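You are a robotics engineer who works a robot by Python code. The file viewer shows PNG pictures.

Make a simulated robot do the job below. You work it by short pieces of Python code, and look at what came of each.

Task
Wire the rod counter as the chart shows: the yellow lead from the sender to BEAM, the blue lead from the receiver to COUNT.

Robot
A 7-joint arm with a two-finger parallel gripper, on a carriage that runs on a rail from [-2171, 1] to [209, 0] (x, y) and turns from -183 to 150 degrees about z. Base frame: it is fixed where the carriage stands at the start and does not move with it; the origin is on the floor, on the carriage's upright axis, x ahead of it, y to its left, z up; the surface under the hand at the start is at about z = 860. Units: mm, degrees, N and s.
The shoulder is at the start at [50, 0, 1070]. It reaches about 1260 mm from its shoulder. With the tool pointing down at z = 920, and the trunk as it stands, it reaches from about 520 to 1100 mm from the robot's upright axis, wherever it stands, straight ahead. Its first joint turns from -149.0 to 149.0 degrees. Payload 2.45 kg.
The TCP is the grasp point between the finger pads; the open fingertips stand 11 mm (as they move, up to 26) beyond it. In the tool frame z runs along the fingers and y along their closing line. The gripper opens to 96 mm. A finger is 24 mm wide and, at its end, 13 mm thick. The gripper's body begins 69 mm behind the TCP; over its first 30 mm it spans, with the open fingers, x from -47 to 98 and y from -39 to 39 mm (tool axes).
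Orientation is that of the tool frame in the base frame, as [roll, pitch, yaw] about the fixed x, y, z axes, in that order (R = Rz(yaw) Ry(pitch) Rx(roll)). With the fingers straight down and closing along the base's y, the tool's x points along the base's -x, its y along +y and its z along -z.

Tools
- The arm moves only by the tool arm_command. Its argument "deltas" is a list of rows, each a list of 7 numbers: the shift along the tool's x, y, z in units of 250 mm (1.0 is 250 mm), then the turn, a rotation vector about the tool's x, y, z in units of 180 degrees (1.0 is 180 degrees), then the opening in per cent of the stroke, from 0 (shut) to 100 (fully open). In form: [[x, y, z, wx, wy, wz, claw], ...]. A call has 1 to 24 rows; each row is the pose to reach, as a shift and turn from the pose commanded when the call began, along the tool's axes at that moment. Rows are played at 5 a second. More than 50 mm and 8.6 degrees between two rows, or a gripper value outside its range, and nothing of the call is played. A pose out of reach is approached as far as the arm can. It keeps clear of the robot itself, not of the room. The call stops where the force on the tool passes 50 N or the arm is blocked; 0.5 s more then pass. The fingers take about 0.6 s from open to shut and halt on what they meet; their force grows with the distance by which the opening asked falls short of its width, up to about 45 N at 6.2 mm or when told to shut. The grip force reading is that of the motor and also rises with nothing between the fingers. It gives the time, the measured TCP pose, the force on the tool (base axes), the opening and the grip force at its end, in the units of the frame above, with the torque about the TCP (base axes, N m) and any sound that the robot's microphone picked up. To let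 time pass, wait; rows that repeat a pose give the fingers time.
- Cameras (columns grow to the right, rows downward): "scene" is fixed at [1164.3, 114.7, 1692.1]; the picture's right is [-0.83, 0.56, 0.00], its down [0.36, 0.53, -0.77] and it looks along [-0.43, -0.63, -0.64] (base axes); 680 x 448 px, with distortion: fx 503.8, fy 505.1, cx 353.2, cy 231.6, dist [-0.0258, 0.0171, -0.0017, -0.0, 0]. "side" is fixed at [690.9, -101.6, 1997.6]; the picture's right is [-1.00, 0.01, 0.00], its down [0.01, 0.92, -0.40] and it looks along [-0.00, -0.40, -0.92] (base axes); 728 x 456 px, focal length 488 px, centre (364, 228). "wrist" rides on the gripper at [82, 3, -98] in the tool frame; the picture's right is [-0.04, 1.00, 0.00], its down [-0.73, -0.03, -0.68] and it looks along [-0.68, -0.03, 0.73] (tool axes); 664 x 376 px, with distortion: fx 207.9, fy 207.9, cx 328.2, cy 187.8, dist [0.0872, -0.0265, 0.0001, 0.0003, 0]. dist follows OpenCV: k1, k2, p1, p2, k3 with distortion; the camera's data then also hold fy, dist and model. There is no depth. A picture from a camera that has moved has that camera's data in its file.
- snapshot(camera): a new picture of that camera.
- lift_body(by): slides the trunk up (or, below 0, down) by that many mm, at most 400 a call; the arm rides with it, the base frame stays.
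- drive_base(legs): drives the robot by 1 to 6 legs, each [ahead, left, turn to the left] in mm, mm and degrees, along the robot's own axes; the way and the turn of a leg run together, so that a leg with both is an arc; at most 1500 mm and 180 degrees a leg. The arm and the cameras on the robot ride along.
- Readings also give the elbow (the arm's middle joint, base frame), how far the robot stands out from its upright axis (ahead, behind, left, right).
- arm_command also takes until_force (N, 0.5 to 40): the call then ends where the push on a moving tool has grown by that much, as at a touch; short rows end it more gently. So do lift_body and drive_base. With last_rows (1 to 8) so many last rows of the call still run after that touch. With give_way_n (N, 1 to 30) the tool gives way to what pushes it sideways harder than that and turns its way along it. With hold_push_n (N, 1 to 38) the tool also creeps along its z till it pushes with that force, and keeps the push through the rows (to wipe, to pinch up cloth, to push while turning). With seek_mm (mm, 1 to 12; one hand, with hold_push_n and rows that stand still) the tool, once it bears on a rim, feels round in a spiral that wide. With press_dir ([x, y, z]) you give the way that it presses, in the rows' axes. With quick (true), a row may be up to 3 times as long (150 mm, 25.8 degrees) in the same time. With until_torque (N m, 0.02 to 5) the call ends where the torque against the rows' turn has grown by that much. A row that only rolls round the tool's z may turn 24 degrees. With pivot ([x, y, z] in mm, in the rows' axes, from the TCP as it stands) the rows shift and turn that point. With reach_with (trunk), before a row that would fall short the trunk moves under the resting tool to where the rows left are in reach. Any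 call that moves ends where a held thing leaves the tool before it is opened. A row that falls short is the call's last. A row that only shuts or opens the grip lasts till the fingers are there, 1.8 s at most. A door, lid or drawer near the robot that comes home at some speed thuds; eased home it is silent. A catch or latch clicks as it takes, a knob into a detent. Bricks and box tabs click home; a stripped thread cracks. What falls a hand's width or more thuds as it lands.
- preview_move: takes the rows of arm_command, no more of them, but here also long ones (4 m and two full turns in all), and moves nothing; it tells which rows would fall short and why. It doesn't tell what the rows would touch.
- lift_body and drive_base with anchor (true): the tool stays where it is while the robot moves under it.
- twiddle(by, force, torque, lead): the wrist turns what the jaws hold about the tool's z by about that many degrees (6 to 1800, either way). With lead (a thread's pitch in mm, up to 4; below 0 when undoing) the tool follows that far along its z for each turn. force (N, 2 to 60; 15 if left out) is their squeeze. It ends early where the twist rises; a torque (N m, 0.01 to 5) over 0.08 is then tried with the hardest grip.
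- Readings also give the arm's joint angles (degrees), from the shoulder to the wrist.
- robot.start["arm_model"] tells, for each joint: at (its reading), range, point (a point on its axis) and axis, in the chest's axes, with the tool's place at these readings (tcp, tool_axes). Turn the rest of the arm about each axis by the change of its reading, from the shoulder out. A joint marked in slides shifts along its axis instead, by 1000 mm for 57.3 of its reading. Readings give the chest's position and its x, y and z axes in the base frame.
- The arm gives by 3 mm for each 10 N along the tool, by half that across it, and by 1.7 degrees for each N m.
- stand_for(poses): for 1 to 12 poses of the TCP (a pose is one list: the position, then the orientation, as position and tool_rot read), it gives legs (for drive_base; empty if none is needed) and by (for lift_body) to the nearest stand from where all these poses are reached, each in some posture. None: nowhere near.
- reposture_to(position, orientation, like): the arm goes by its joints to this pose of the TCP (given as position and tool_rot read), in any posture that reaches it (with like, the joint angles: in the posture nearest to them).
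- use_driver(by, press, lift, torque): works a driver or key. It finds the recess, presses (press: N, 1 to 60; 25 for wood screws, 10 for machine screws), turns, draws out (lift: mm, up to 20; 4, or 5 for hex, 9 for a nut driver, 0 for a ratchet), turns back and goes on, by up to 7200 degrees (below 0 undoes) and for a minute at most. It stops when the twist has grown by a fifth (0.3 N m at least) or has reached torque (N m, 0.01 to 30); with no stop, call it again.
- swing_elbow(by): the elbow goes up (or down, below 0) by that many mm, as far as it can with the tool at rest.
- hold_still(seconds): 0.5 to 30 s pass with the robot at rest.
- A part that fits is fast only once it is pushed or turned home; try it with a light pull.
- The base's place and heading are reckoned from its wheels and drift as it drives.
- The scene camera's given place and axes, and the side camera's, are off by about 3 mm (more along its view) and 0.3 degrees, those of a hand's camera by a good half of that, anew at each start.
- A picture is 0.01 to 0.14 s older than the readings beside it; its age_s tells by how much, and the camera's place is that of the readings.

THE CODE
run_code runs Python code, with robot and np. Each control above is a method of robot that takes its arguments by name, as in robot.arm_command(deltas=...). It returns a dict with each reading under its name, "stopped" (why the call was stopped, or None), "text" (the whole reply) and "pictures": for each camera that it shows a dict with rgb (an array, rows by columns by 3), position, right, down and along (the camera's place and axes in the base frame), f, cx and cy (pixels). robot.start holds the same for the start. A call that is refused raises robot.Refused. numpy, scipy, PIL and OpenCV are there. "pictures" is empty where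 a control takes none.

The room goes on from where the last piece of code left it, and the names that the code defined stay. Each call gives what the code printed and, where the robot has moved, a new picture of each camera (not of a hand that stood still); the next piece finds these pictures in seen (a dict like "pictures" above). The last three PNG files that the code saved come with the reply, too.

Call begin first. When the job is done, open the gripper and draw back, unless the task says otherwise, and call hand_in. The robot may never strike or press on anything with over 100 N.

Request:
begin()

```text
The code runs in /workdir/runs/start0.
t: 0.0
position: [220.0, -887.5, 1173.6]
tool_rot: [-180.0, 0.0, 180.0]
contact_force: [0.4, 0.6, 0.0]
torque: [-0.03, 0.0, 0.0]
finger_gap: 96.2
gripper_force: 0.0
joint angles: [79.2, 109.5, 13.6, 14.9, 0.0, -109.5, -79.2]
elbow: [203.4, -793.8, 1356.9]
trunk travel left (down, up): [-575.0, 135.0]
robot x, y, heading: [-0.9, 2.3, -0.1]
stands out: [419.0, 2381.0, 292.0, 956.0]
chest position: [0.2, -0.5, 1070.0]
chest axes: [[1.0, 0.0, 0.0], [0.0, 1.0, 0.0], [0.0, 0.0, 1.0]]
at 0 s; pictures: scene, wrist, side
```

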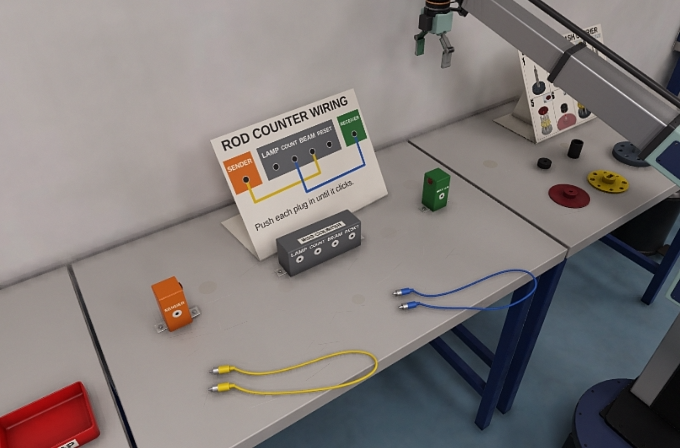

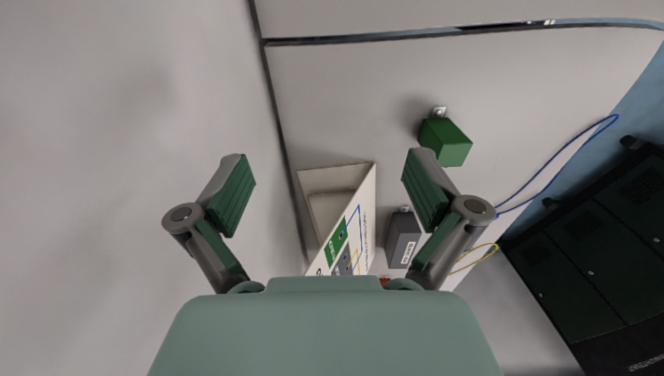

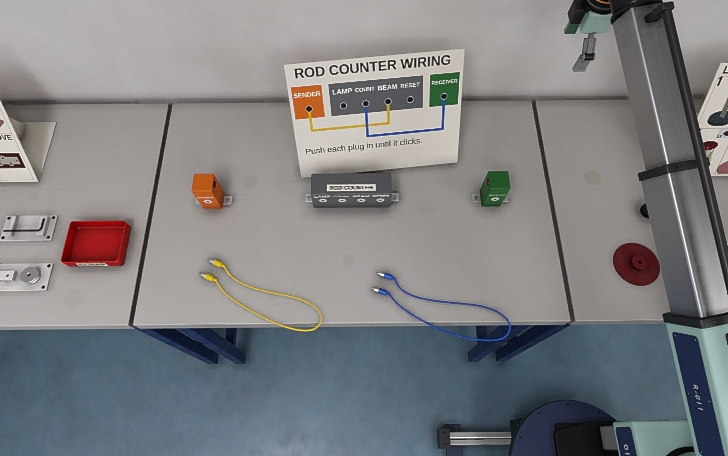

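```python
import os, json
print(os.getcwd())
s=robot.start
for k,v in s.items():
    if k not in('pictures',): print(k, v)
for c,p in s['pictures'].items():
    print(c,{k:v for k,v in p.items() if k!='rgb'})
from PIL import Image
def crop(p,box,sc,name):
    im=Image.fromarray(p['rgb']).crop(box)
    im=im.resize((int(im.width*sc),int(im.height*sc)),Image.BICUBIC); im.save(name)
crop(s['pictures']['side'],(170,140,540,360),4,'a.png')
crop(s['pictures']['scene'],(130,150,560,420),3.5,'b.png')
```

```text
/workdir/runs/start0
stopped None
text t: 0.0
position: [220.0, -887.5, 1173.6]
tool_rot: [-180.0, 0.0, 180.0]
contact_force: [0.4, 0.6, 0.0]
torque: [-0.03, 0.0, 0.0]
finger_gap: 96.2
gripper_force: 0.0
joint angles: [79.2, 109.5, 13.6, 14.9, 0.0, -109.5, -79.2]
elbow: [203.4, -793.8, 1356.9]
trunk travel left (down, up): [-575.0, 135.0]
robot x, y, heading: [-0.9, 2.3, -0.1]
stands out: [419.0, 2381.0, 292.0, 956.0]
chest position: [0.2, -0.5, 1070.0]
chest axes: [[1.0, 0.0, 0.0], [0.0, 1.0, 0.0], [0.0, 0.0, 1.0]]
t 0.0
position [220.0, -887.5, 1173.6]
tool_rot [-180.0, 0.0, 180.0]
contact_force [0.4, 0.6, 0.0]
torque [-0.03, 0.0, 0.0]
finger_gap 96.2
gripper_force 0.0
joint angles [79.2, 109.5, 13.6, 14.9, 0.0, -109.5, -79.2]
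elbow [203.4, -793.8, 1356.9]
trunk travel left (down, up) [-575.0, 135.0]
robot x, y, heading [-0.9, 2.3, -0.1]
stands out [419.0, 2381.0, 292.0, 956.0]
chest position [0.2, -0.5, 1070.0]
chest axes [[1.0, 0.0, 0.0], [0.0, 1.0, 0.0], [0.0, 0.0, 1.0]]
arm_model {'at': [79.17, 109.49, 13.56, 14.94, 0.0, -109.48, -79.17], 'range': [[-147.0, 147.0], [38.0, 138.0], [0.0, 17.0], [0.0, 17.0], [-164.0, 164.0], [-115.0, 115.0], [-172.0, 172.0]], 'point': [[50.0, 0.0, -130.0], [50.0, 0.0, 0.0], [152.2, -533.9, 192.4], [201.9, -793.9, 286.0], [201.9, -793.9, 286.0], [219.7, -886.5, 319.4], [219.7, -886.5, 254.4]], 'axis': [[0.0, 0.0, -1.0], [-0.9822, -0.188, 0.0], [0.1772, -0.9259, 0.3336], [0.1772, -0.9259, 0.3336], [0.1772, -0.9259, 0.3336], [-0.9822, -0.188, 0.0], [0.0, -0.0001, -1.0]], 'slides': [False, False, True, True, False, False, False], 'tcp': [219.6, -886.5, 102.8], 'tool_axes': [[-1.0, 0.0, 0.0], [0.0, 1.0, -0.0001], [0.0, -0.0001, -1.0]]}
scene {'position': array([1164.3,  114.7, 1692.1]), 'right': array([-0.8276,  0.5613,  0.    ]), 'down': array([ 0.3614,  0.5328, -0.7652]), 'along': array([-0.4295, -0.6333, -0.6438]), 'f': 503.8, 'cx': 353.2, 'cy': 231.6, 'fy': 505.1, 'dist': array([-0.0258,  0.0171, -0.0017, -0.    ,  0.    ]), 'model': 'radial', 'age_s': 0.058}
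wrist {'position': array([ 138.7, -884.3, 1271.2]), 'right': array([ 0.0399,  0.9992, -0.0011]), 'down': array([ 0.7335, -0.0286,  0.6791]), 'along': array([ 0.6785, -0.0279, -0.7341]), 'f': 207.9, 'cx': 328.2, 'cy': 187.8, 'fy': 207.9, 'dist': array([ 0.0872, -0.0265,  0.0001,  0.0003,  0.    ]), 'model': 'radial', 'age_s': 0.025}
side {'position': array([ 690.9, -101.6, 1997.6]), 'right': array([-1.    ,  0.0089,  0.    ]), 'down': array([ 0.0081,  0.9173, -0.3981]), 'along': array([-0.0035, -0.3981, -0.9173]), 'f': 487.7, 'cx': 364.0, 'cy': 228.0, 'age_s': 0.061}
at 0 s; pictures: a.png, b.png
```

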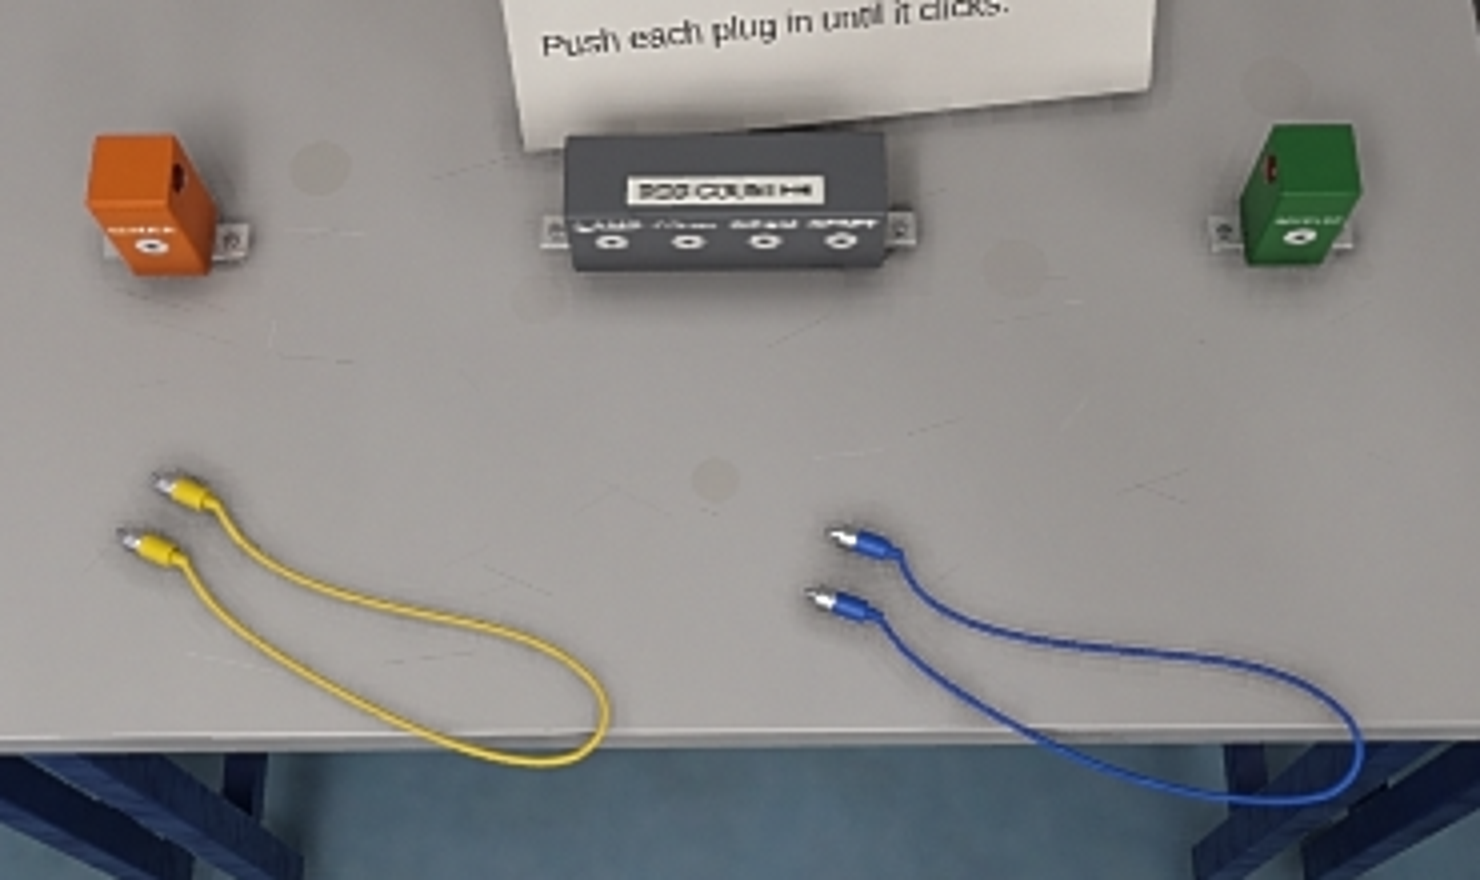

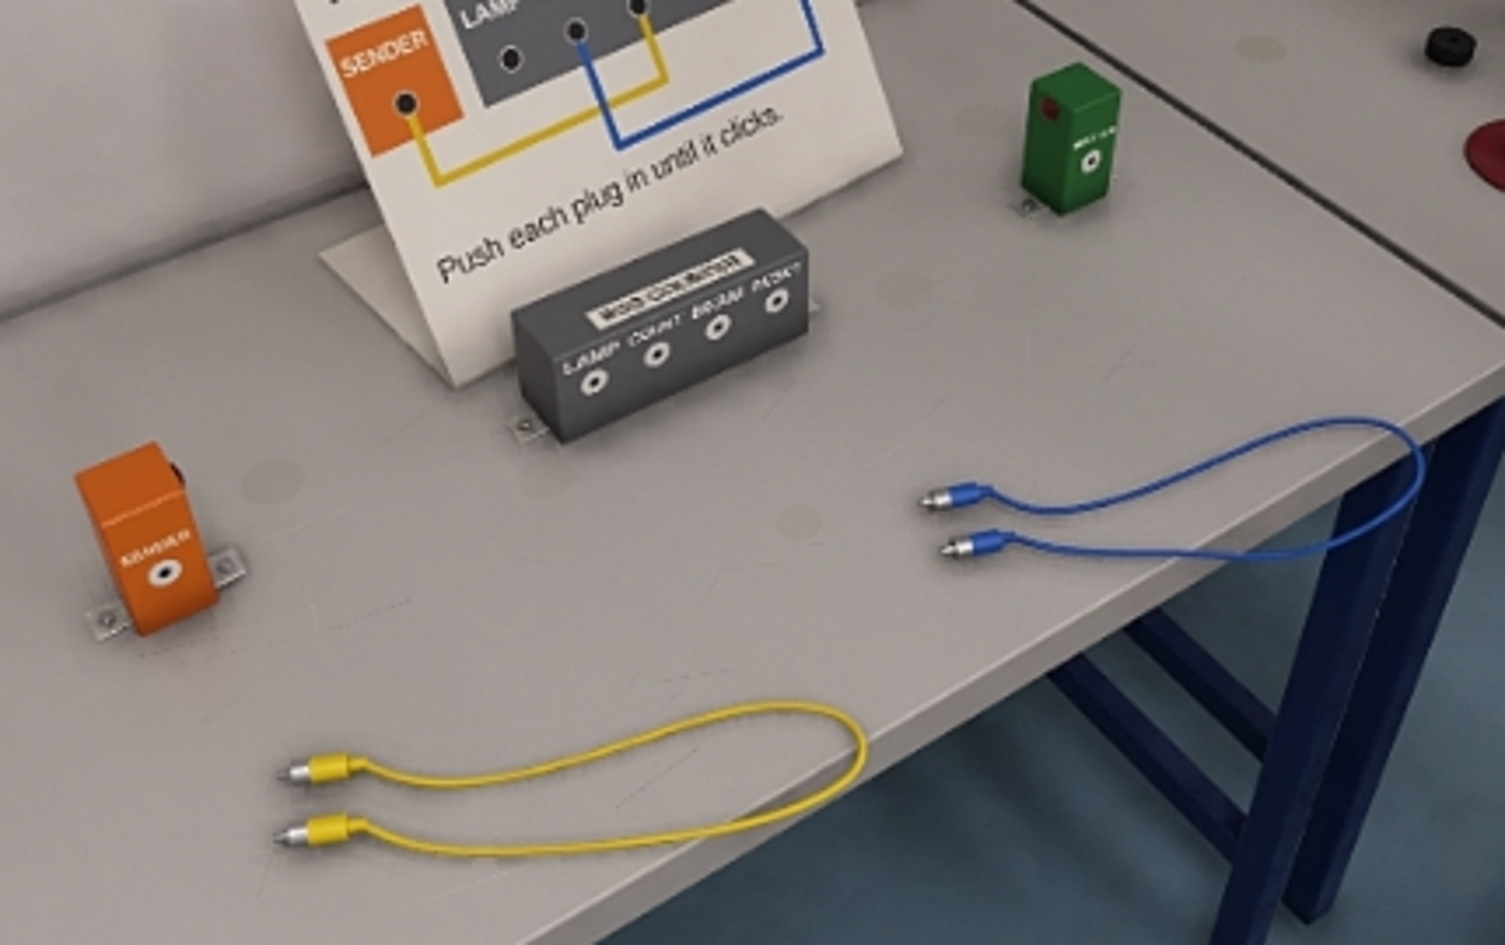

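```python
import cv2
from scipy.spatial.transform import Rotation as Rot
np.set_printoptions(precision=2,suppress=True,linewidth=150)
def Kd(p):
    K=np.array([[p['f'],0,p['cx']],[0,p.get('fy',p['f']),p['cy']],[0,0,1.]])
    return K,np.array(p.get('dist',np.zeros(5)),float)
def CR(p):
    M=np.array([p['right'],p['down'],p['along']],float)
    u,_,vt=np.linalg.svd(M); return u@vt
def ray(p,uv):
    K,d=Kd(p)
    x=cv2.undistortPointsIter(np.array([[uv]],float),K,d,None,None,(cv2.TERM_CRITERIA_COUNT|cv2.TERM_CRITERIA_EPS,100,1e-9))[0,0]
    v=CR(p).T@np.array([x[0],x[1],1]); return np.array(p['position'],float),v/np.linalg.norm(v)
def proj(p,X):
    K,d=Kd(p); X=np.atleast_2d(np.array(X,float))
    Y=(X-p['position'])@CR(p).T
    return cv2.projectPoints(Y,np.zeros(3),np.zeros(3),K,d)[0][:,0].squeeze()
def tri(obs):
    A=np.zeros((3,3));b=np.zeros(3);rs=[ray(p,uv) for p,uv in obs]
    for o,v in rs:
        M=np.eye(3)-np.outer(v,v);A+=M;b+=M@o
    X=np.linalg.solve(A,b)
    return X,[float(np.linalg.norm(np.cross(X-o,v))) for o,v in rs]
def onplane(p,uv,ax,val):
    o,v=ray(p,uv); return o+v*(val-o[ax])/v[ax]
P0=s['pictures']
def A(u,v): return (170+(u+.5)/4-.5,140+(v+.5)/4-.5)
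def B(u,v): return (130+(u+.5)/3.5-.5,150+(v+.5)/3.5-.5)
pts={'sender':((151,246),(164,572)),'lamp':((611,241),(594,381)),'count':((688,241),(656,354)),'beam':((764,241),(718,327)),'reset':((841,240),(777,300)),'recv':((1300,237),(1091,161)),
'y1tip':((152,477),(277,776)),'y1back':((207,499),(350,766)),'y2tip':((118,534),(275,838)),'y2back':((172,555),(348,828)),
'b1tip':((828,535),(919,502)),'b1back':((889,548),(979,492)),'b2tip':((806,594),(939,550)),'b2back':((866,610),(1002,541)),
'ctrTL':((566,214),(553,358)),'ctrTR':((886,211),(808,248)),'ctrBL':((574,270),(566,443)),'ctrBR':((884,266),(808,333)),'sTL':((88,205),(103,523)),'sTR':((168,204),(185,491)),'rTR':((1362,191),(1121,92))}
W={}
for k,(a,b) in pts.items():
    X,e=tri([(P0['side'],A(*a)),(P0['scene'],B(*b))]);W[k]=X;print(k,X,np.array(e))
for uv in [(140,326),(560,322),(300,176),(458,163),(284,65),(464,49)]:
    print(uv,onplane(P0['side'],uv,2,860))
```

```text
sender [1081.69 -657.82  895.  ] [0.28 0.28]
lamp [ 790.9  -657.17  897.5 ] [0.11 0.11]
count [ 742.64 -657.74  896.21] [0.27 0.27]
beam [ 694.49 -656.28  897.73] [0.01 0.01]
reset [ 646.02 -656.13  898.69] [0.05 0.05]
recv [ 356.95 -655.6   899.37] [0.33 0.33]
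y1tip [1075.83 -517.13  855.16] [0.07 0.07]
y1back [1039.7  -501.89  854.48] [0.93 0.93]
y2tip [1091.82 -479.71  856.39] [0.11 0.11]
y2back [1056.93 -465.6   854.82] [1.16 1.16]
b1tip [ 657.61 -474.65  862.44] [1.49 1.49]
b1back [ 619.12 -464.82  858.99] [1.11 1.11]
b2tip [ 671.15 -437.47  860.57] [0.78 0.78]
b2back [ 633.69 -425.24  858.5 ] [2.08 2.08]
ctrTL [ 816.45 -660.7   928.22] [0.09 0.09]
ctrTR [ 618.88 -659.01  930.98] [0.54 0.54]
ctrBL [ 817.41 -655.91  856.68] [1.25 1.25]
ctrBR [ 616.13 -661.24  849.79] [0.28 0.28]
sTL [1103.73 -658.19  950.51] [0.61 0.61]
sTR [1056.22 -659.85  947.35] [0.29 0.29]
rTR [ 330.82 -660.45  949.98] [0.24 0.24]
(140, 326) [1212.62 -350.08  860.  ]
(560, 322) [ 228.77 -350.77  860.  ]
(300, 176) [ 855.82 -747.93  860.  ]
(458, 163) [ 431.15 -784.27  860.  ]
(284, 65) [  919.78 -1125.86   860.  ]
(464, 49) [  378.86 -1182.77   860.  ]
at 0 s; pictures: none, as the robot has not moved
```

```python
import time
last=dict(s)
def Rof(r): return Rot.from_euler('xyz',r['tool_rot'],degrees=True).as_matrix()
def pose(): return np.array(last['position'],float),Rof(last)
def Rdown(yaw,tilt=0):
    # tilt>0: fingers lean toward tool -x (body goes back toward +x)
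    return (Rot.from_euler('z',yaw,degrees=True)*Rot.from_euler('x',180,degrees=True)*Rot.from_euler('y',-tilt,degrees=True)).as_matrix()
grip=100.
def show(r):
    print({k:r.get(k) for k in ['t','position','tool_rot','contact_force','torque','finger_gap','gripper_force','stopped']})
    known=('t:','position:','tool_rot:','contact_force:','torque:','finger_gap:','gripper_force:','joint angles:','elbow:','trunk travel','robot x','stands out','chest ')
    ex=[l for l in r['text'].split('\n') if l and not l.startswith(known)]
    if ex: print('   ',ex)
def upd(r,v=True):
    global last
    if 'position' in r: last=r
    if v: show(r)
    return r
def rows_to(p1,R1,g=None,step=35,astep=7,p0=None,R0=None):
    if p0 is None: p0,R0=pose()
    d=R0.T@(np.array(p1,float)-p0); w=Rot.from_matrix(R0.T@R1).as_rotvec(degrees=True)
    n=int(max(1,np.ceil(np.linalg.norm(d)/step),np.ceil(np.linalg.norm(w)/astep)))
    g=grip if g is None else g
    return [list(map(float,np.r_[d*(i/n)/250,w*(i/n)/180,g])) for i in range(1,n+1)]
def goto(p1,R1=None,g=None,step=35,astep=7,v=True,hold=0,**kw):
    global grip
    if R1 is None: R1=pose()[1]
    if g is not None: grip=g
    while True:
        rows=rows_to(p1,R1,grip,step,astep)
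        more=len(rows)+hold>24
        rows=rows[:min(24,len(rows)-1)] if more else rows+[rows[-1]]*hold
        r=upd(robot.arm_command(deltas=rows,**kw),v)
        if r['stopped'] or not more: return r
def setgrip(g,n=3,v=True):
    global grip
    grip=g
    return upd(robot.arm_command(deltas=[[0,0,0,0,0,0,float(g)]]*n),v)
print(Rdown(90,20))
r=goto([260,-540,1150],Rdown(90))
print(r.keys(), r['pictures'].keys())
r=upd(robot.drive_base(legs=[[209,0,0]]))
print(r['text'])
```

```text
[[ 0.    1.    0.  ]
 [ 0.94 -0.   -0.34]
 [-0.34  0.   -0.94]]
{'t': 3.0, 'position': [254.8, -576.1, 1148.4], 'tool_rot': [179.8, 0.8, 99.3], 'contact_force': [-0.9, 0.0, -1.0], 'torque': [0.03, 0.01, 0.0], 'finger_gap': 96.2, 'gripper_force': 0.0, 'stopped': None}
    ['out of reach, approached as far as the arm can: row 12 (row 12: joint 6 at its end (1 is at the shoulder); short by 10.0 mm and 2.0 degrees)', "joints allow a turn about the tool's z of: [160.0, -180.0]"]
dict_keys(['stopped', 'text', 't', 'position', 'tool_rot', 'contact_force', 'torque', 'finger_gap', 'gripper_force', 'joint angles', 'elbow', 'out of reach, approached as far as the arm can', "joints allow a turn about the tool's z of", 'trunk travel left (down, up)', 'robot x, y, heading', 'stands out', 'chest position', 'chest axes', 'pictures']) dict_keys([])
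{'t': 4.8, 'position': [462.2, -576.1, 1149.1], 'tool_rot': [179.7, 0.7, 99.3], 'contact_force': [-0.9, -1.1, -0.2], 'torque': [0.0, 0.01, 0.01], 'finger_gap': 96.2, 'gripper_force': 0.1, 'stopped': None}
t: 4.8
position: [462.2, -576.1, 1149.1]
tool_rot: [179.7, 0.7, 99.3]
contact_force: [-0.9, -1.1, -0.2]
torque: [0.0, 0.01, 0.01]
finger_gap: 96.2
gripper_force: 0.1
joint angles: [70.4, 116.0, 5.6, 6.8, 0.2, -115.2, 10.3]
elbow: [427.8, -487.7, 1321.1]
trunk travel left (down, up): [-575.0, 135.0]
robot x, y, heading: [205.4, 2.4, -0.1]
stands out: [325.0, 2587.0, 292.0, 624.0]
chest position: [206.0, 1.3, 1070.3]
chest axes: [[1.0, 0.0001, -0.0002], [-0.0001, 1.0, 0.0], [0.0002, 0.0, 1.0]]
at 5 s; pictures: scene, wrist, side
```

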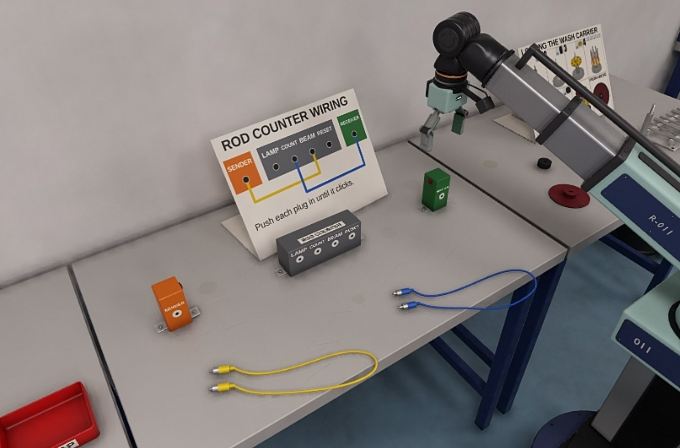

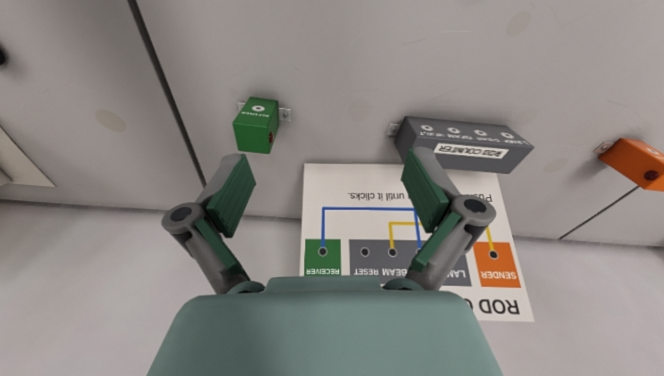

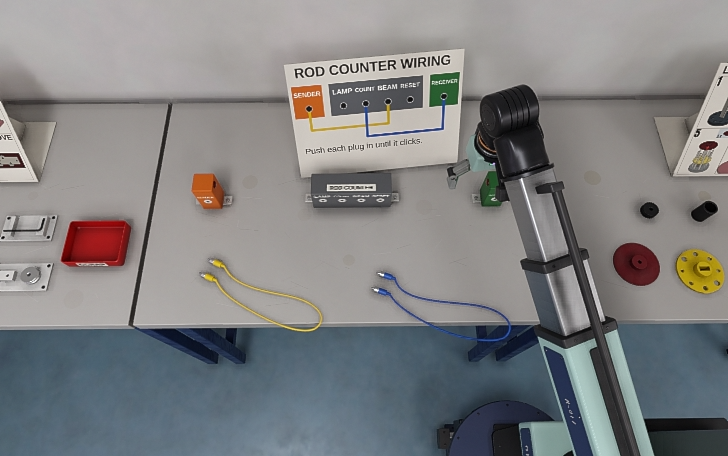

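```python
views={}
def snap(name,cam='wrist'):
    r=robot.snapshot(camera=cam); p=r['pictures'][cam]; p=dict(p); p['tcp']=pose(); views[name]=p; return p
r=goto([630,-450,1000],Rdown(165))
r=goto([630,-450,930],Rdown(165),g=50,hold=2)
print(r['joint angles'])
p=snap('b0')
crop(p,(166,20,498,208),4,'a.png')
print(robot.snapshot(camera='wrist').keys())
```

```text
{'t': 7.5, 'position': [629.8, -448.5, 1001.5], 'tool_rot': [-179.7, 0.1, 165.0], 'contact_force': [0.0, 0.3, -0.1], 'torque': [0.02, -0.02, -0.04], 'finger_gap': 96.2, 'gripper_force': 0.1, 'stopped': None}
    ["joints allow a turn about the tool's z of: [200.0, -130.0]"]
{'t': 8.7, 'position': [630.0, -450.6, 928.7], 'tool_rot': [179.9, 0.1, 165.0], 'contact_force': [0.3, 0.3, 0.4], 'torque': [0.0, -0.01, 0.01], 'finger_gap': 47.6, 'gripper_force': 0.1, 'stopped': None}
    ['mean force: [0.35, -0.41, -0.87]', "joints allow a turn about the tool's z of: [200.0, -130.0]"]
[50.4, 97.4, 3.1, 4.3, 0.1, -97.4, -35.4]
dict_keys(['stopped', 'text', 'taken', 'pictures'])
at 9 s; pictures: scene, wrist, side, a.png
```

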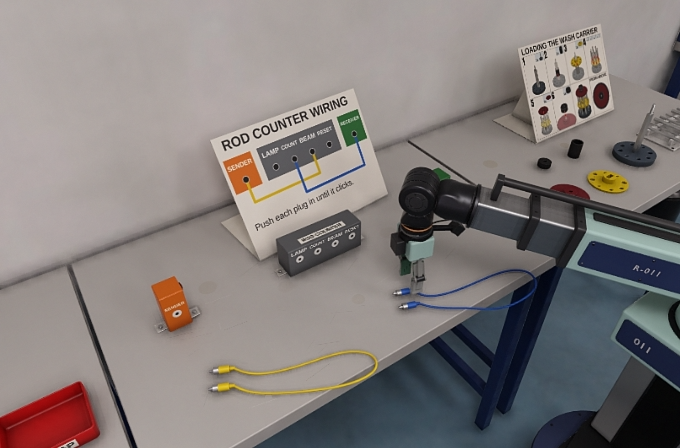

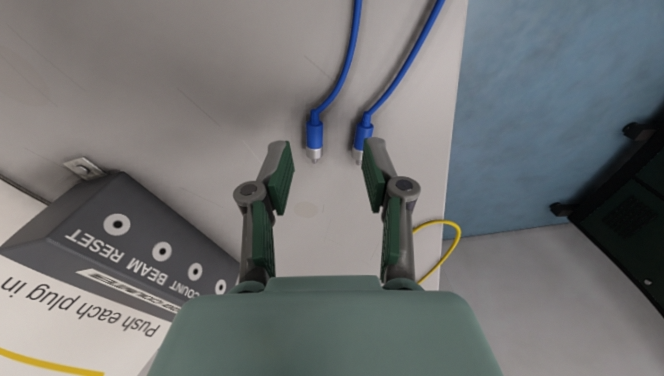

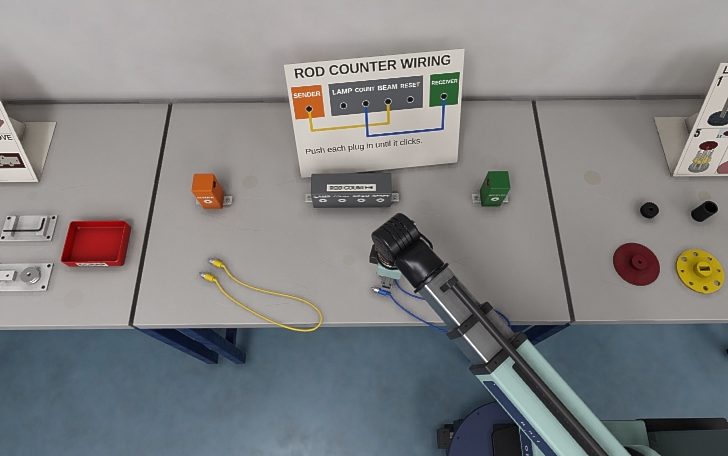

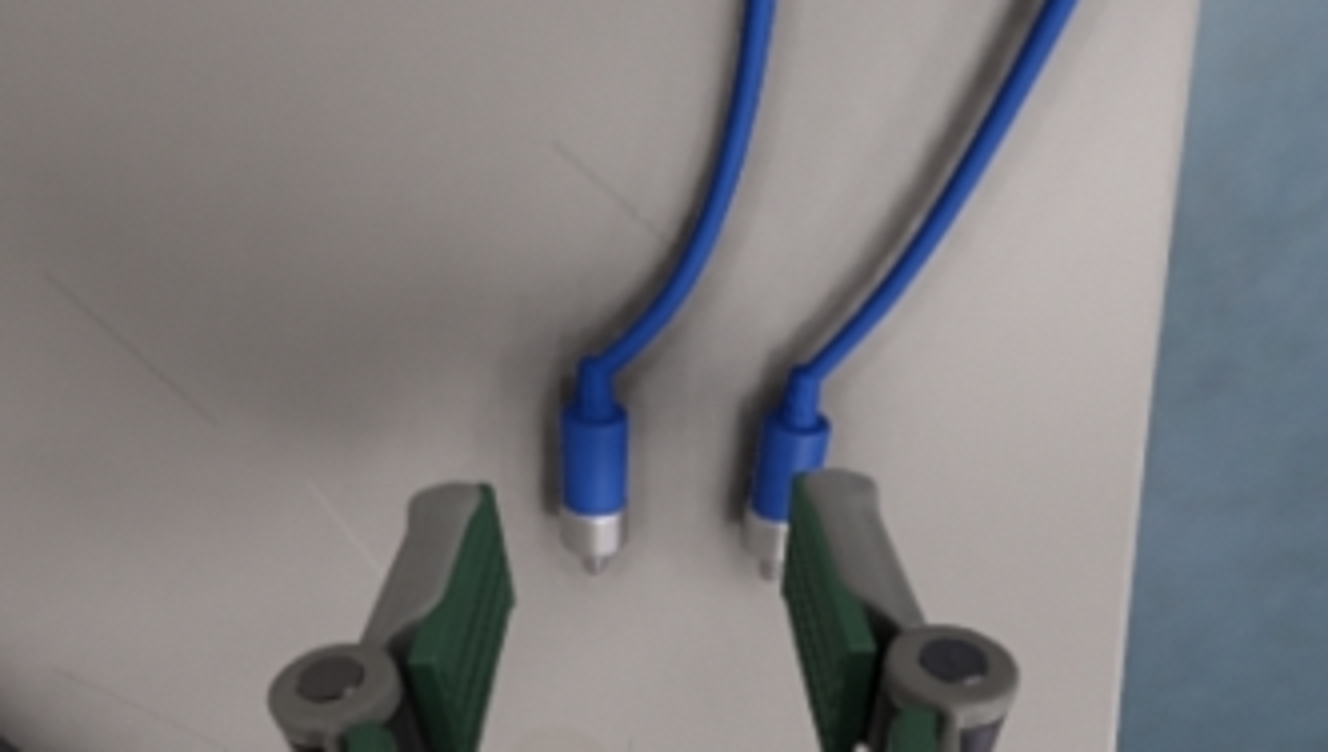

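```python
r=goto([650,-500,915],Rdown(105),g=100,hold=1)
p=snap('b1'); crop(p,(166,0,498,188),4,'a.png')
r=goto([640,-530,915],Rdown(75),hold=1)
p=snap('b2'); crop(p,(166,0,498,188),4,'b.png')
r=goto([540,-550,900],Rdown(90),g=15,hold=3)
p=snap('f15'); crop(p,(166,60,498,288),4,'c.png')
r=goto([540,-550,860],Rdown(90),step=2,until_force=3)
```

```text
{'t': 11.1, 'position': [649.0, -498.5, 913.9], 'tool_rot': [179.9, -0.4, 105.4], 'contact_force': [-0.3, 0.1, -1.2], 'torque': [-0.03, 0.02, 0.01], 'finger_gap': 95.9, 'gripper_force': 0.1, 'stopped': None}
    ["joints allow a turn about the tool's z of: [150.0, -190.0]"]
{'t': 12.6, 'position': [639.9, -531.2, 916.5], 'tool_rot': [179.7, 0.2, 74.8], 'contact_force': [-0.4, -0.6, 0.3], 'torque': [0.02, 0.02, 0.02], 'finger_gap': 95.9, 'gripper_force': 0.0, 'stopped': None}
    ["joints allow a turn about the tool's z of: [120.0, -220.0]"]
{'t': 14.0, 'position': [540.8, -549.8, 900.0], 'tool_rot': [-179.7, -0.1, 89.8], 'contact_force': [0.3, 0.1, 0.7], 'torque': [-0.03, 0.01, 0.0], 'finger_gap': 13.9, 'gripper_force': 0.0, 'stopped': None}
    ['mean force: [-0.77, 0.07, 0.4]', "joints allow a turn about the tool's z of: [140.0, -200.0]"]
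{'t': 16.4, 'position': [540.2, -549.6, 886.0], 'tool_rot': [-179.8, -0.1, 89.8], 'contact_force': [-0.1, 0.8, 0.7], 'torque': [0.0, -0.04, -0.01], 'finger_gap': 13.9, 'gripper_force': 0.0, 'stopped': "stopped in row 10: the force on the tool changed by as much as was asked; the commanded pose now lies on the row's line, as far along as the tool got"}
    ["joints allow a turn about the tool's z of: [140.0, -200.0]", "stopped in row 10: the force on the tool changed by as much as was asked; the commanded pose now lies on the row's line, as far along as the tool got"]
at 16 s; pictures: scene, wrist, side, a.png, b.png, c.png
```

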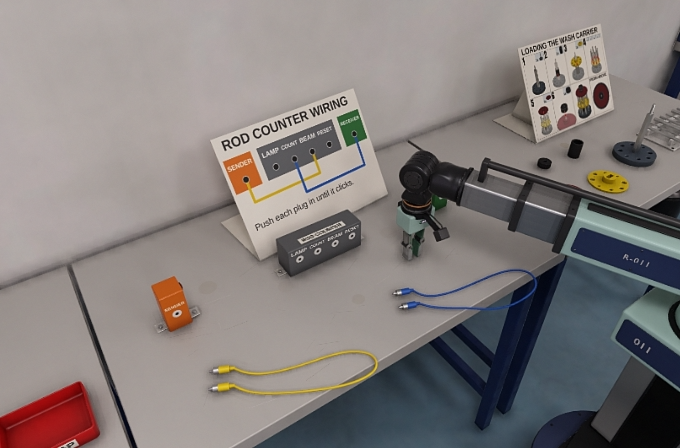

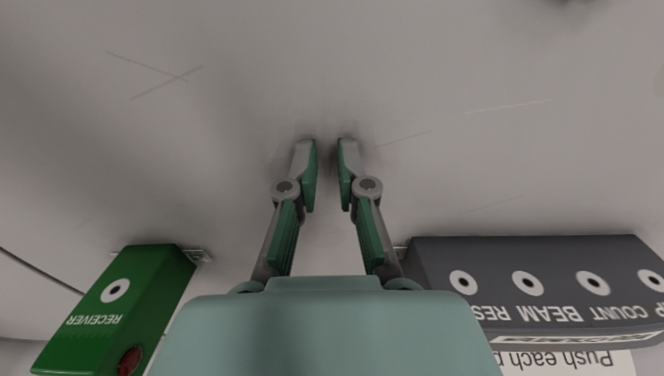

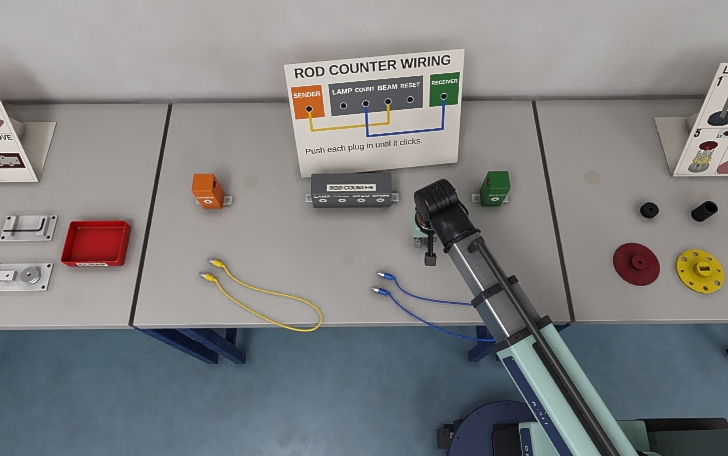

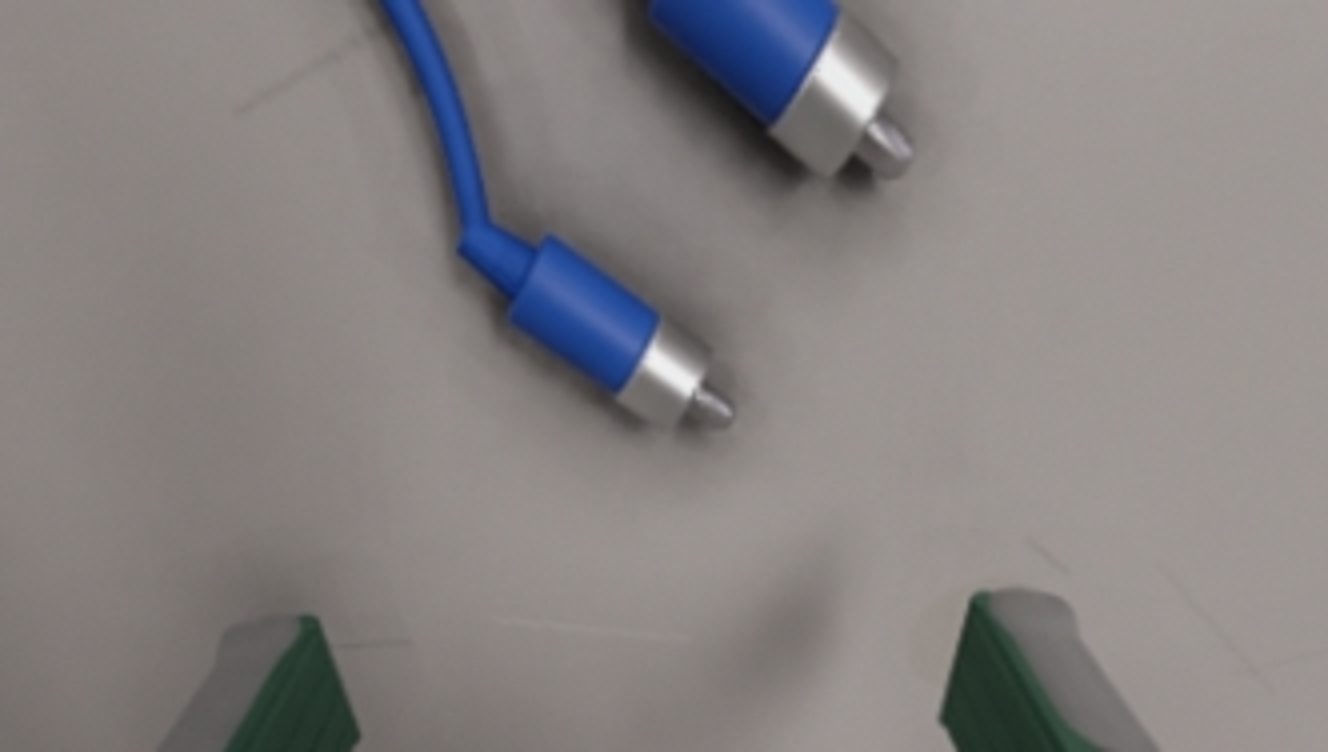

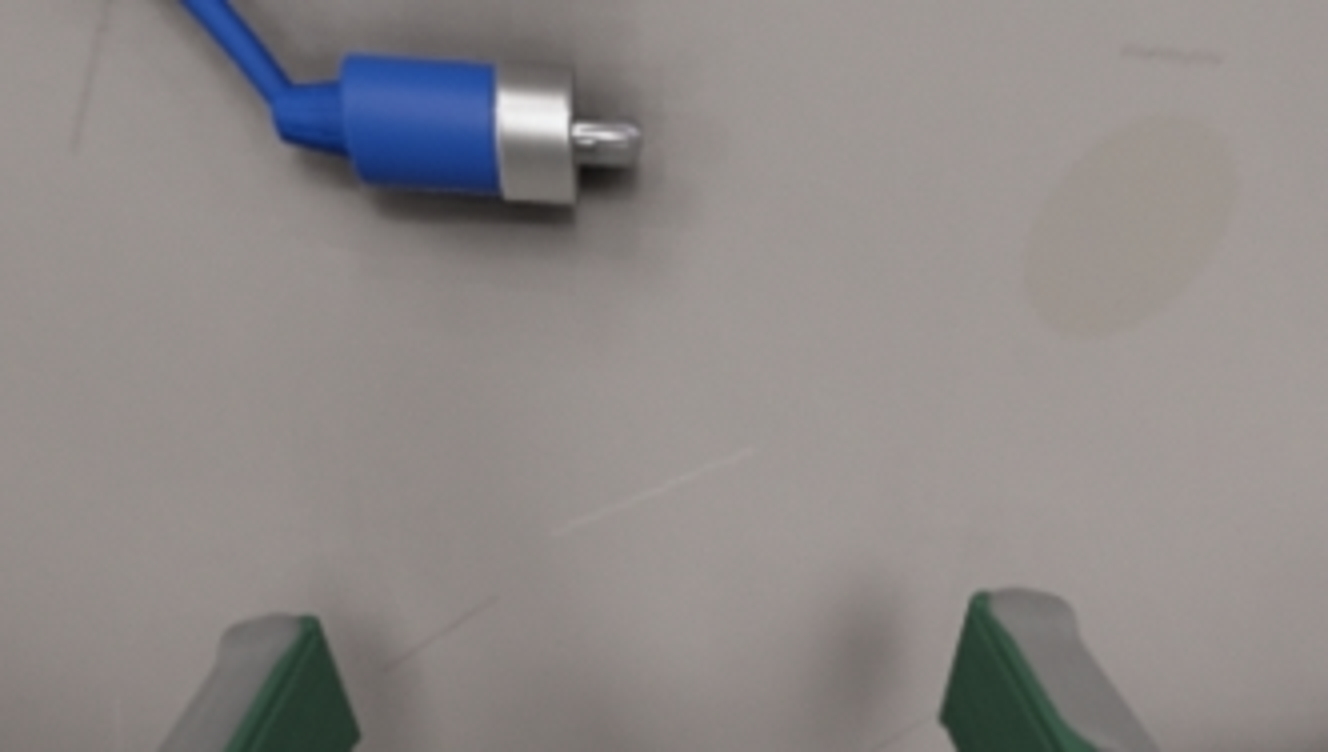

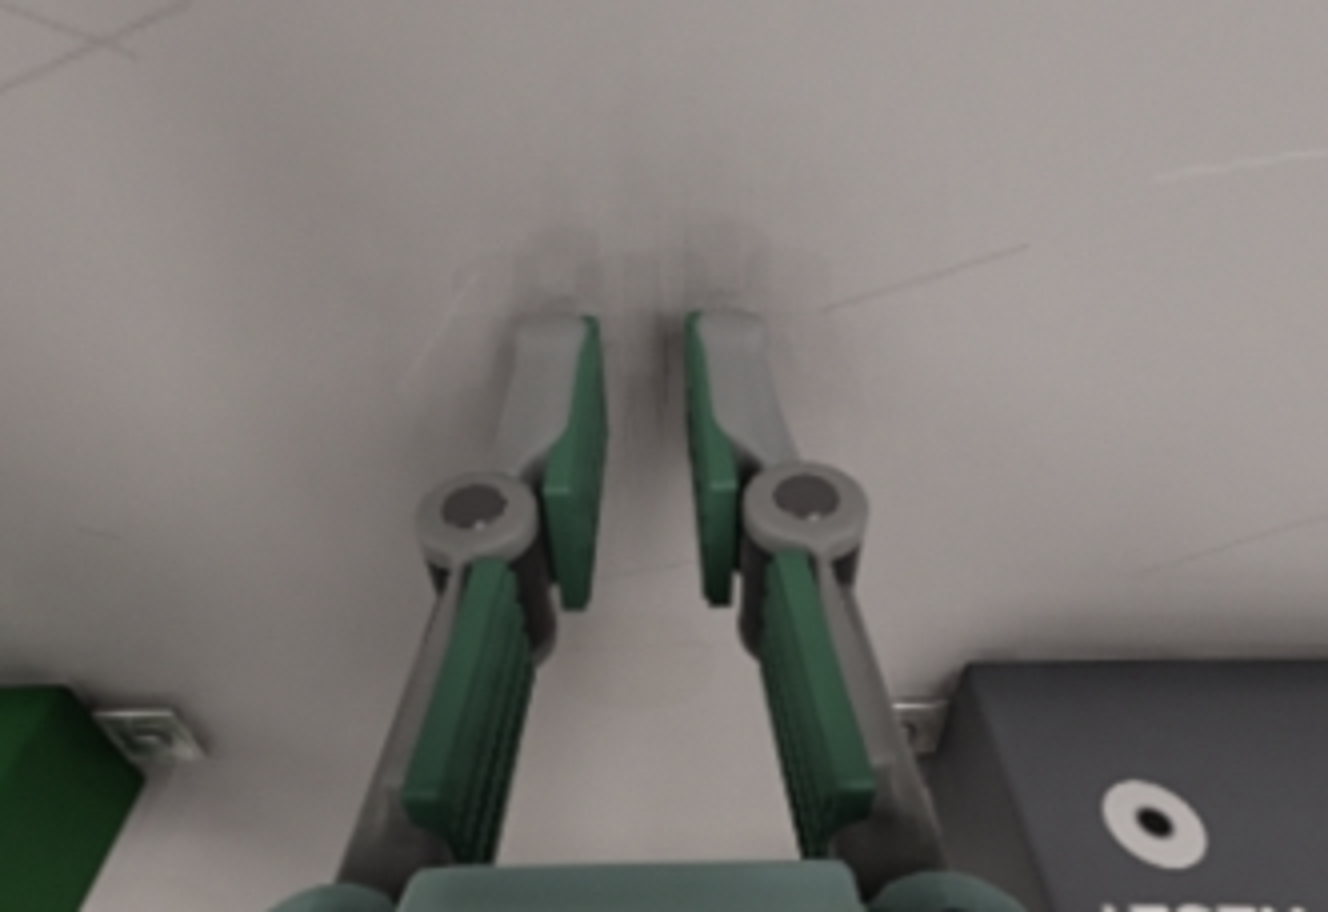

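```python
r=goto([540,-550,880],Rdown(90),step=1,until_force=6)
r=upd(robot.hold_still(seconds=0.5))
r=goto([540,-550,920],Rdown(90))
def C(box,sc):
    return lambda u,v:(box[0]+(u+.5)/sc-.5,box[1]+(v+.5)/sc-.5)
c0=C((166,20),4);c1=C((166,0),4)
for nm,o in {'tip':[(595,573),(733,420),(641,146)],'relief end':[(592,358),(468,235),(278,112)],'bodyback':[(595,420),(530,277),(350,118)],'collar front':[(595,545),(690,392),(574,138)]}.items():
    X,e=tri([(views['b0'],c0(*o[0])),(views['b1'],c1(*o[1])),(views['b2'],c1(*o[2]))]);print(nm,X,np.array(e))
for uv in [(345,55),(362,183),(495,65),(503,195),(573,65),(577,205),(600,122),(600,166),(641,146),(278,112),(345,84),(349,155)]:
    print(uv,onplane(views['b2'],c1(*uv),2,867.5))
```

```text
{'t': 17.9, 'position': [539.9, -549.4, 885.9], 'tool_rot': [180.0, 0.0, 89.7], 'contact_force': [-0.5, 0.2, -1.0], 'torque': [0.0, 0.01, -0.02], 'finger_gap': 13.9, 'gripper_force': 0.1, 'stopped': "stopped in row 5: the force on the tool changed by as much as was asked; the commanded pose now lies on the row's line, as far along as the tool got"}
    ["joints allow a turn about the tool's z of: [140.0, -200.0]", "stopped in row 5: the force on the tool changed by as much as was asked; the commanded pose now lies on the row's line, as far along as the tool got"]
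{'t': 18.4, 'position': [539.9, -549.4, 885.9], 'tool_rot': [-179.9, 0.0, 89.7], 'contact_force': [0.7, 0.3, 0.9], 'torque': [0.01, 0.02, -0.01], 'finger_gap': 13.9, 'gripper_force': 0.1, 'stopped': None}
    ['mean force: [0.15, -0.38, 0.28]']
{'t': 19.3, 'position': [538.8, -549.9, 919.1], 'tool_rot': [-180.0, -0.1, 90.3], 'contact_force': [0.2, -0.5, 0.1], 'torque': [0.01, 0.04, -0.01], 'finger_gap': 13.9, 'gripper_force': 0.0, 'stopped': None}
    ["joints allow a turn about the tool's z of: [140.0, -200.0]"]
tip [ 656.89 -472.3   869.83] [0.71 0.33 0.38]
relief end [ 610.61 -455.72  868.18] [1.08 0.19 1.21]
bodyback [ 620.67 -458.52  871.87] [1.19 0.37 0.86]
collar front [ 648.41 -468.86  871.73] [0.97 0.33 0.71]
(345, 55) [ 622.52 -452.04  867.5 ]
(362, 183) [ 617.29 -464.59  867.5 ]
(495, 65) [ 640.93 -458.54  867.5 ]
(503, 195) [ 636.02 -471.61  867.5 ]
(573, 65) [ 650.82 -461.55  867.5 ]
(577, 205) [ 645.85 -475.85  867.5 ]
(600, 122) [ 652.25 -468.07  867.5 ]
(600, 166) [ 650.61 -472.59  867.5 ]
(641, 146) [ 656.86 -472.21  867.5 ]
(278, 112) [ 610.63 -454.54  867.5 ]
(345, 84) [ 620.93 -454.55  867.5 ]
(349, 155) [ 617.28 -461.29  867.5 ]
at 19 s; pictures: scene, wrist, side
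```

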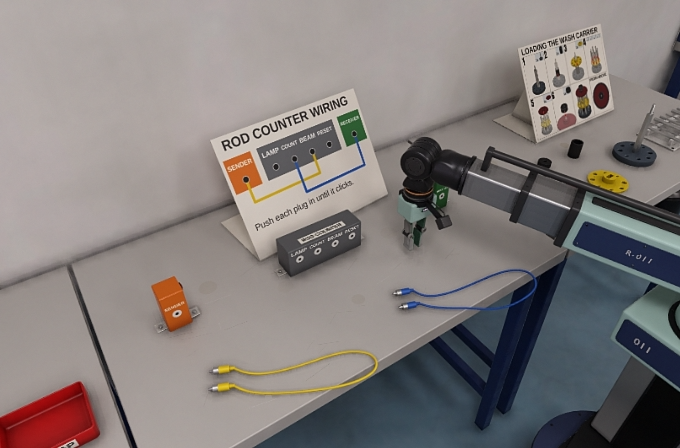

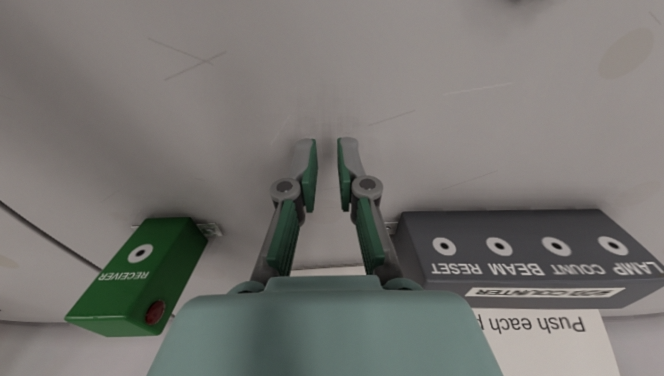

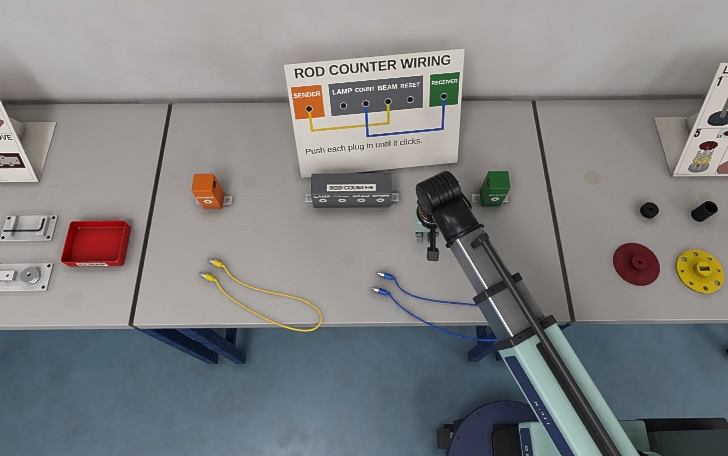

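```python
def settle(p1,R1,n=1,v=False,**kw):
    r=goto(p1,R1,v=v,hold=1,**kw)
    for i in range(n):
        if r['stopped']: break
        r=goto(p1,R1,v=v,hold=1)
    return r
S0={'recv':[357,-655,906],'reset':[646,-655,906],'beam':[694,-655,906],'count':[742,-655,906],'lamp':[790,-655,906],'sender':[1080,-655,906]}
sv=[]
plan=[([420,-590,930],125,0),([357,-610,930],90,0),([357,-570,915],90,20),([300,-590,930],55,0),([357,-620,985],90,0),([480,-570,950],90,10),
([640,-590,930],55,0),([718,-610,930],90,0),([718,-580,915],90,25),([718,-620,985],90,0),([790,-590,930],125,0)]
grip=100
for i,(q,yaw,t) in enumerate(plan):
    r=settle(q,Rdown(yaw,t),n=0)
    robot.hold_still(seconds=0.5)
    upd(robot.hold_still(seconds=0.5),False)
    p=snap('s%d'%i); sv.append('s%d'%i)
    print(i,last['position'],last['tool_rot'],r['stopped'],[k for k in r if 'reach' in k],last['contact_force'])
def sheet(names,fn,cols=3):
    ims=[views[n]['rgb'] for n in names]
    while len(ims)%cols: ims.append(np.zeros_like(ims[0]))
    Image.fromarray(np.vstack([np.hstack(ims[i:i+cols]) for i in range(0,len(ims),cols)])).save(fn)
sheet(sv[:6],'a.png');sheet(sv[6:],'b.png')
```

```text
0 [420.4, -590.7, 929.7] [-179.9, 0.4, 125.0] None [] [0.0, 0.3, 0.0]
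1 [357.6, -610.0, 930.4] [-180.0, 0.0, 90.1] None [] [-0.6, 0.3, 0.8]
2 [357.2, -569.9, 915.7] [180.0, 19.7, 90.0] None [] [0.9, 0.4, -0.1]
3 [300.4, -590.3, 931.1] [-179.7, 0.1, 54.9] None [] [0.0, 1.1, 0.4]
4 [354.9, -618.5, 984.9] [-179.9, 0.0, 90.0] None [] [0.8, -0.1, -0.5]
5 [480.9, -570.9, 950.6] [179.7, 9.9, 89.9] None [] [-0.8, -0.7, 1.0]
6 [639.9, -589.8, 929.7] [179.9, 0.2, 55.4] None [] [0.2, 0.2, 0.1]
7 [719.0, -608.8, 930.6] [-179.9, 0.2, 89.8] None [] [0.4, 0.1, 0.3]
8 [718.2, -582.0, 914.8] [179.7, 24.8, 90.0] None [] [0.3, -0.2, 1.1]
9 [718.0, -619.6, 984.1] [-179.9, 0.1, 89.7] None [] [0.4, 0.1, 0.1]
10 [788.6, -589.8, 929.2] [-179.9, -0.1, 125.1] None [] [0.4, 0.2, -0.3]
at 48 s; pictures: scene, wrist, side, a.png, b.png
```

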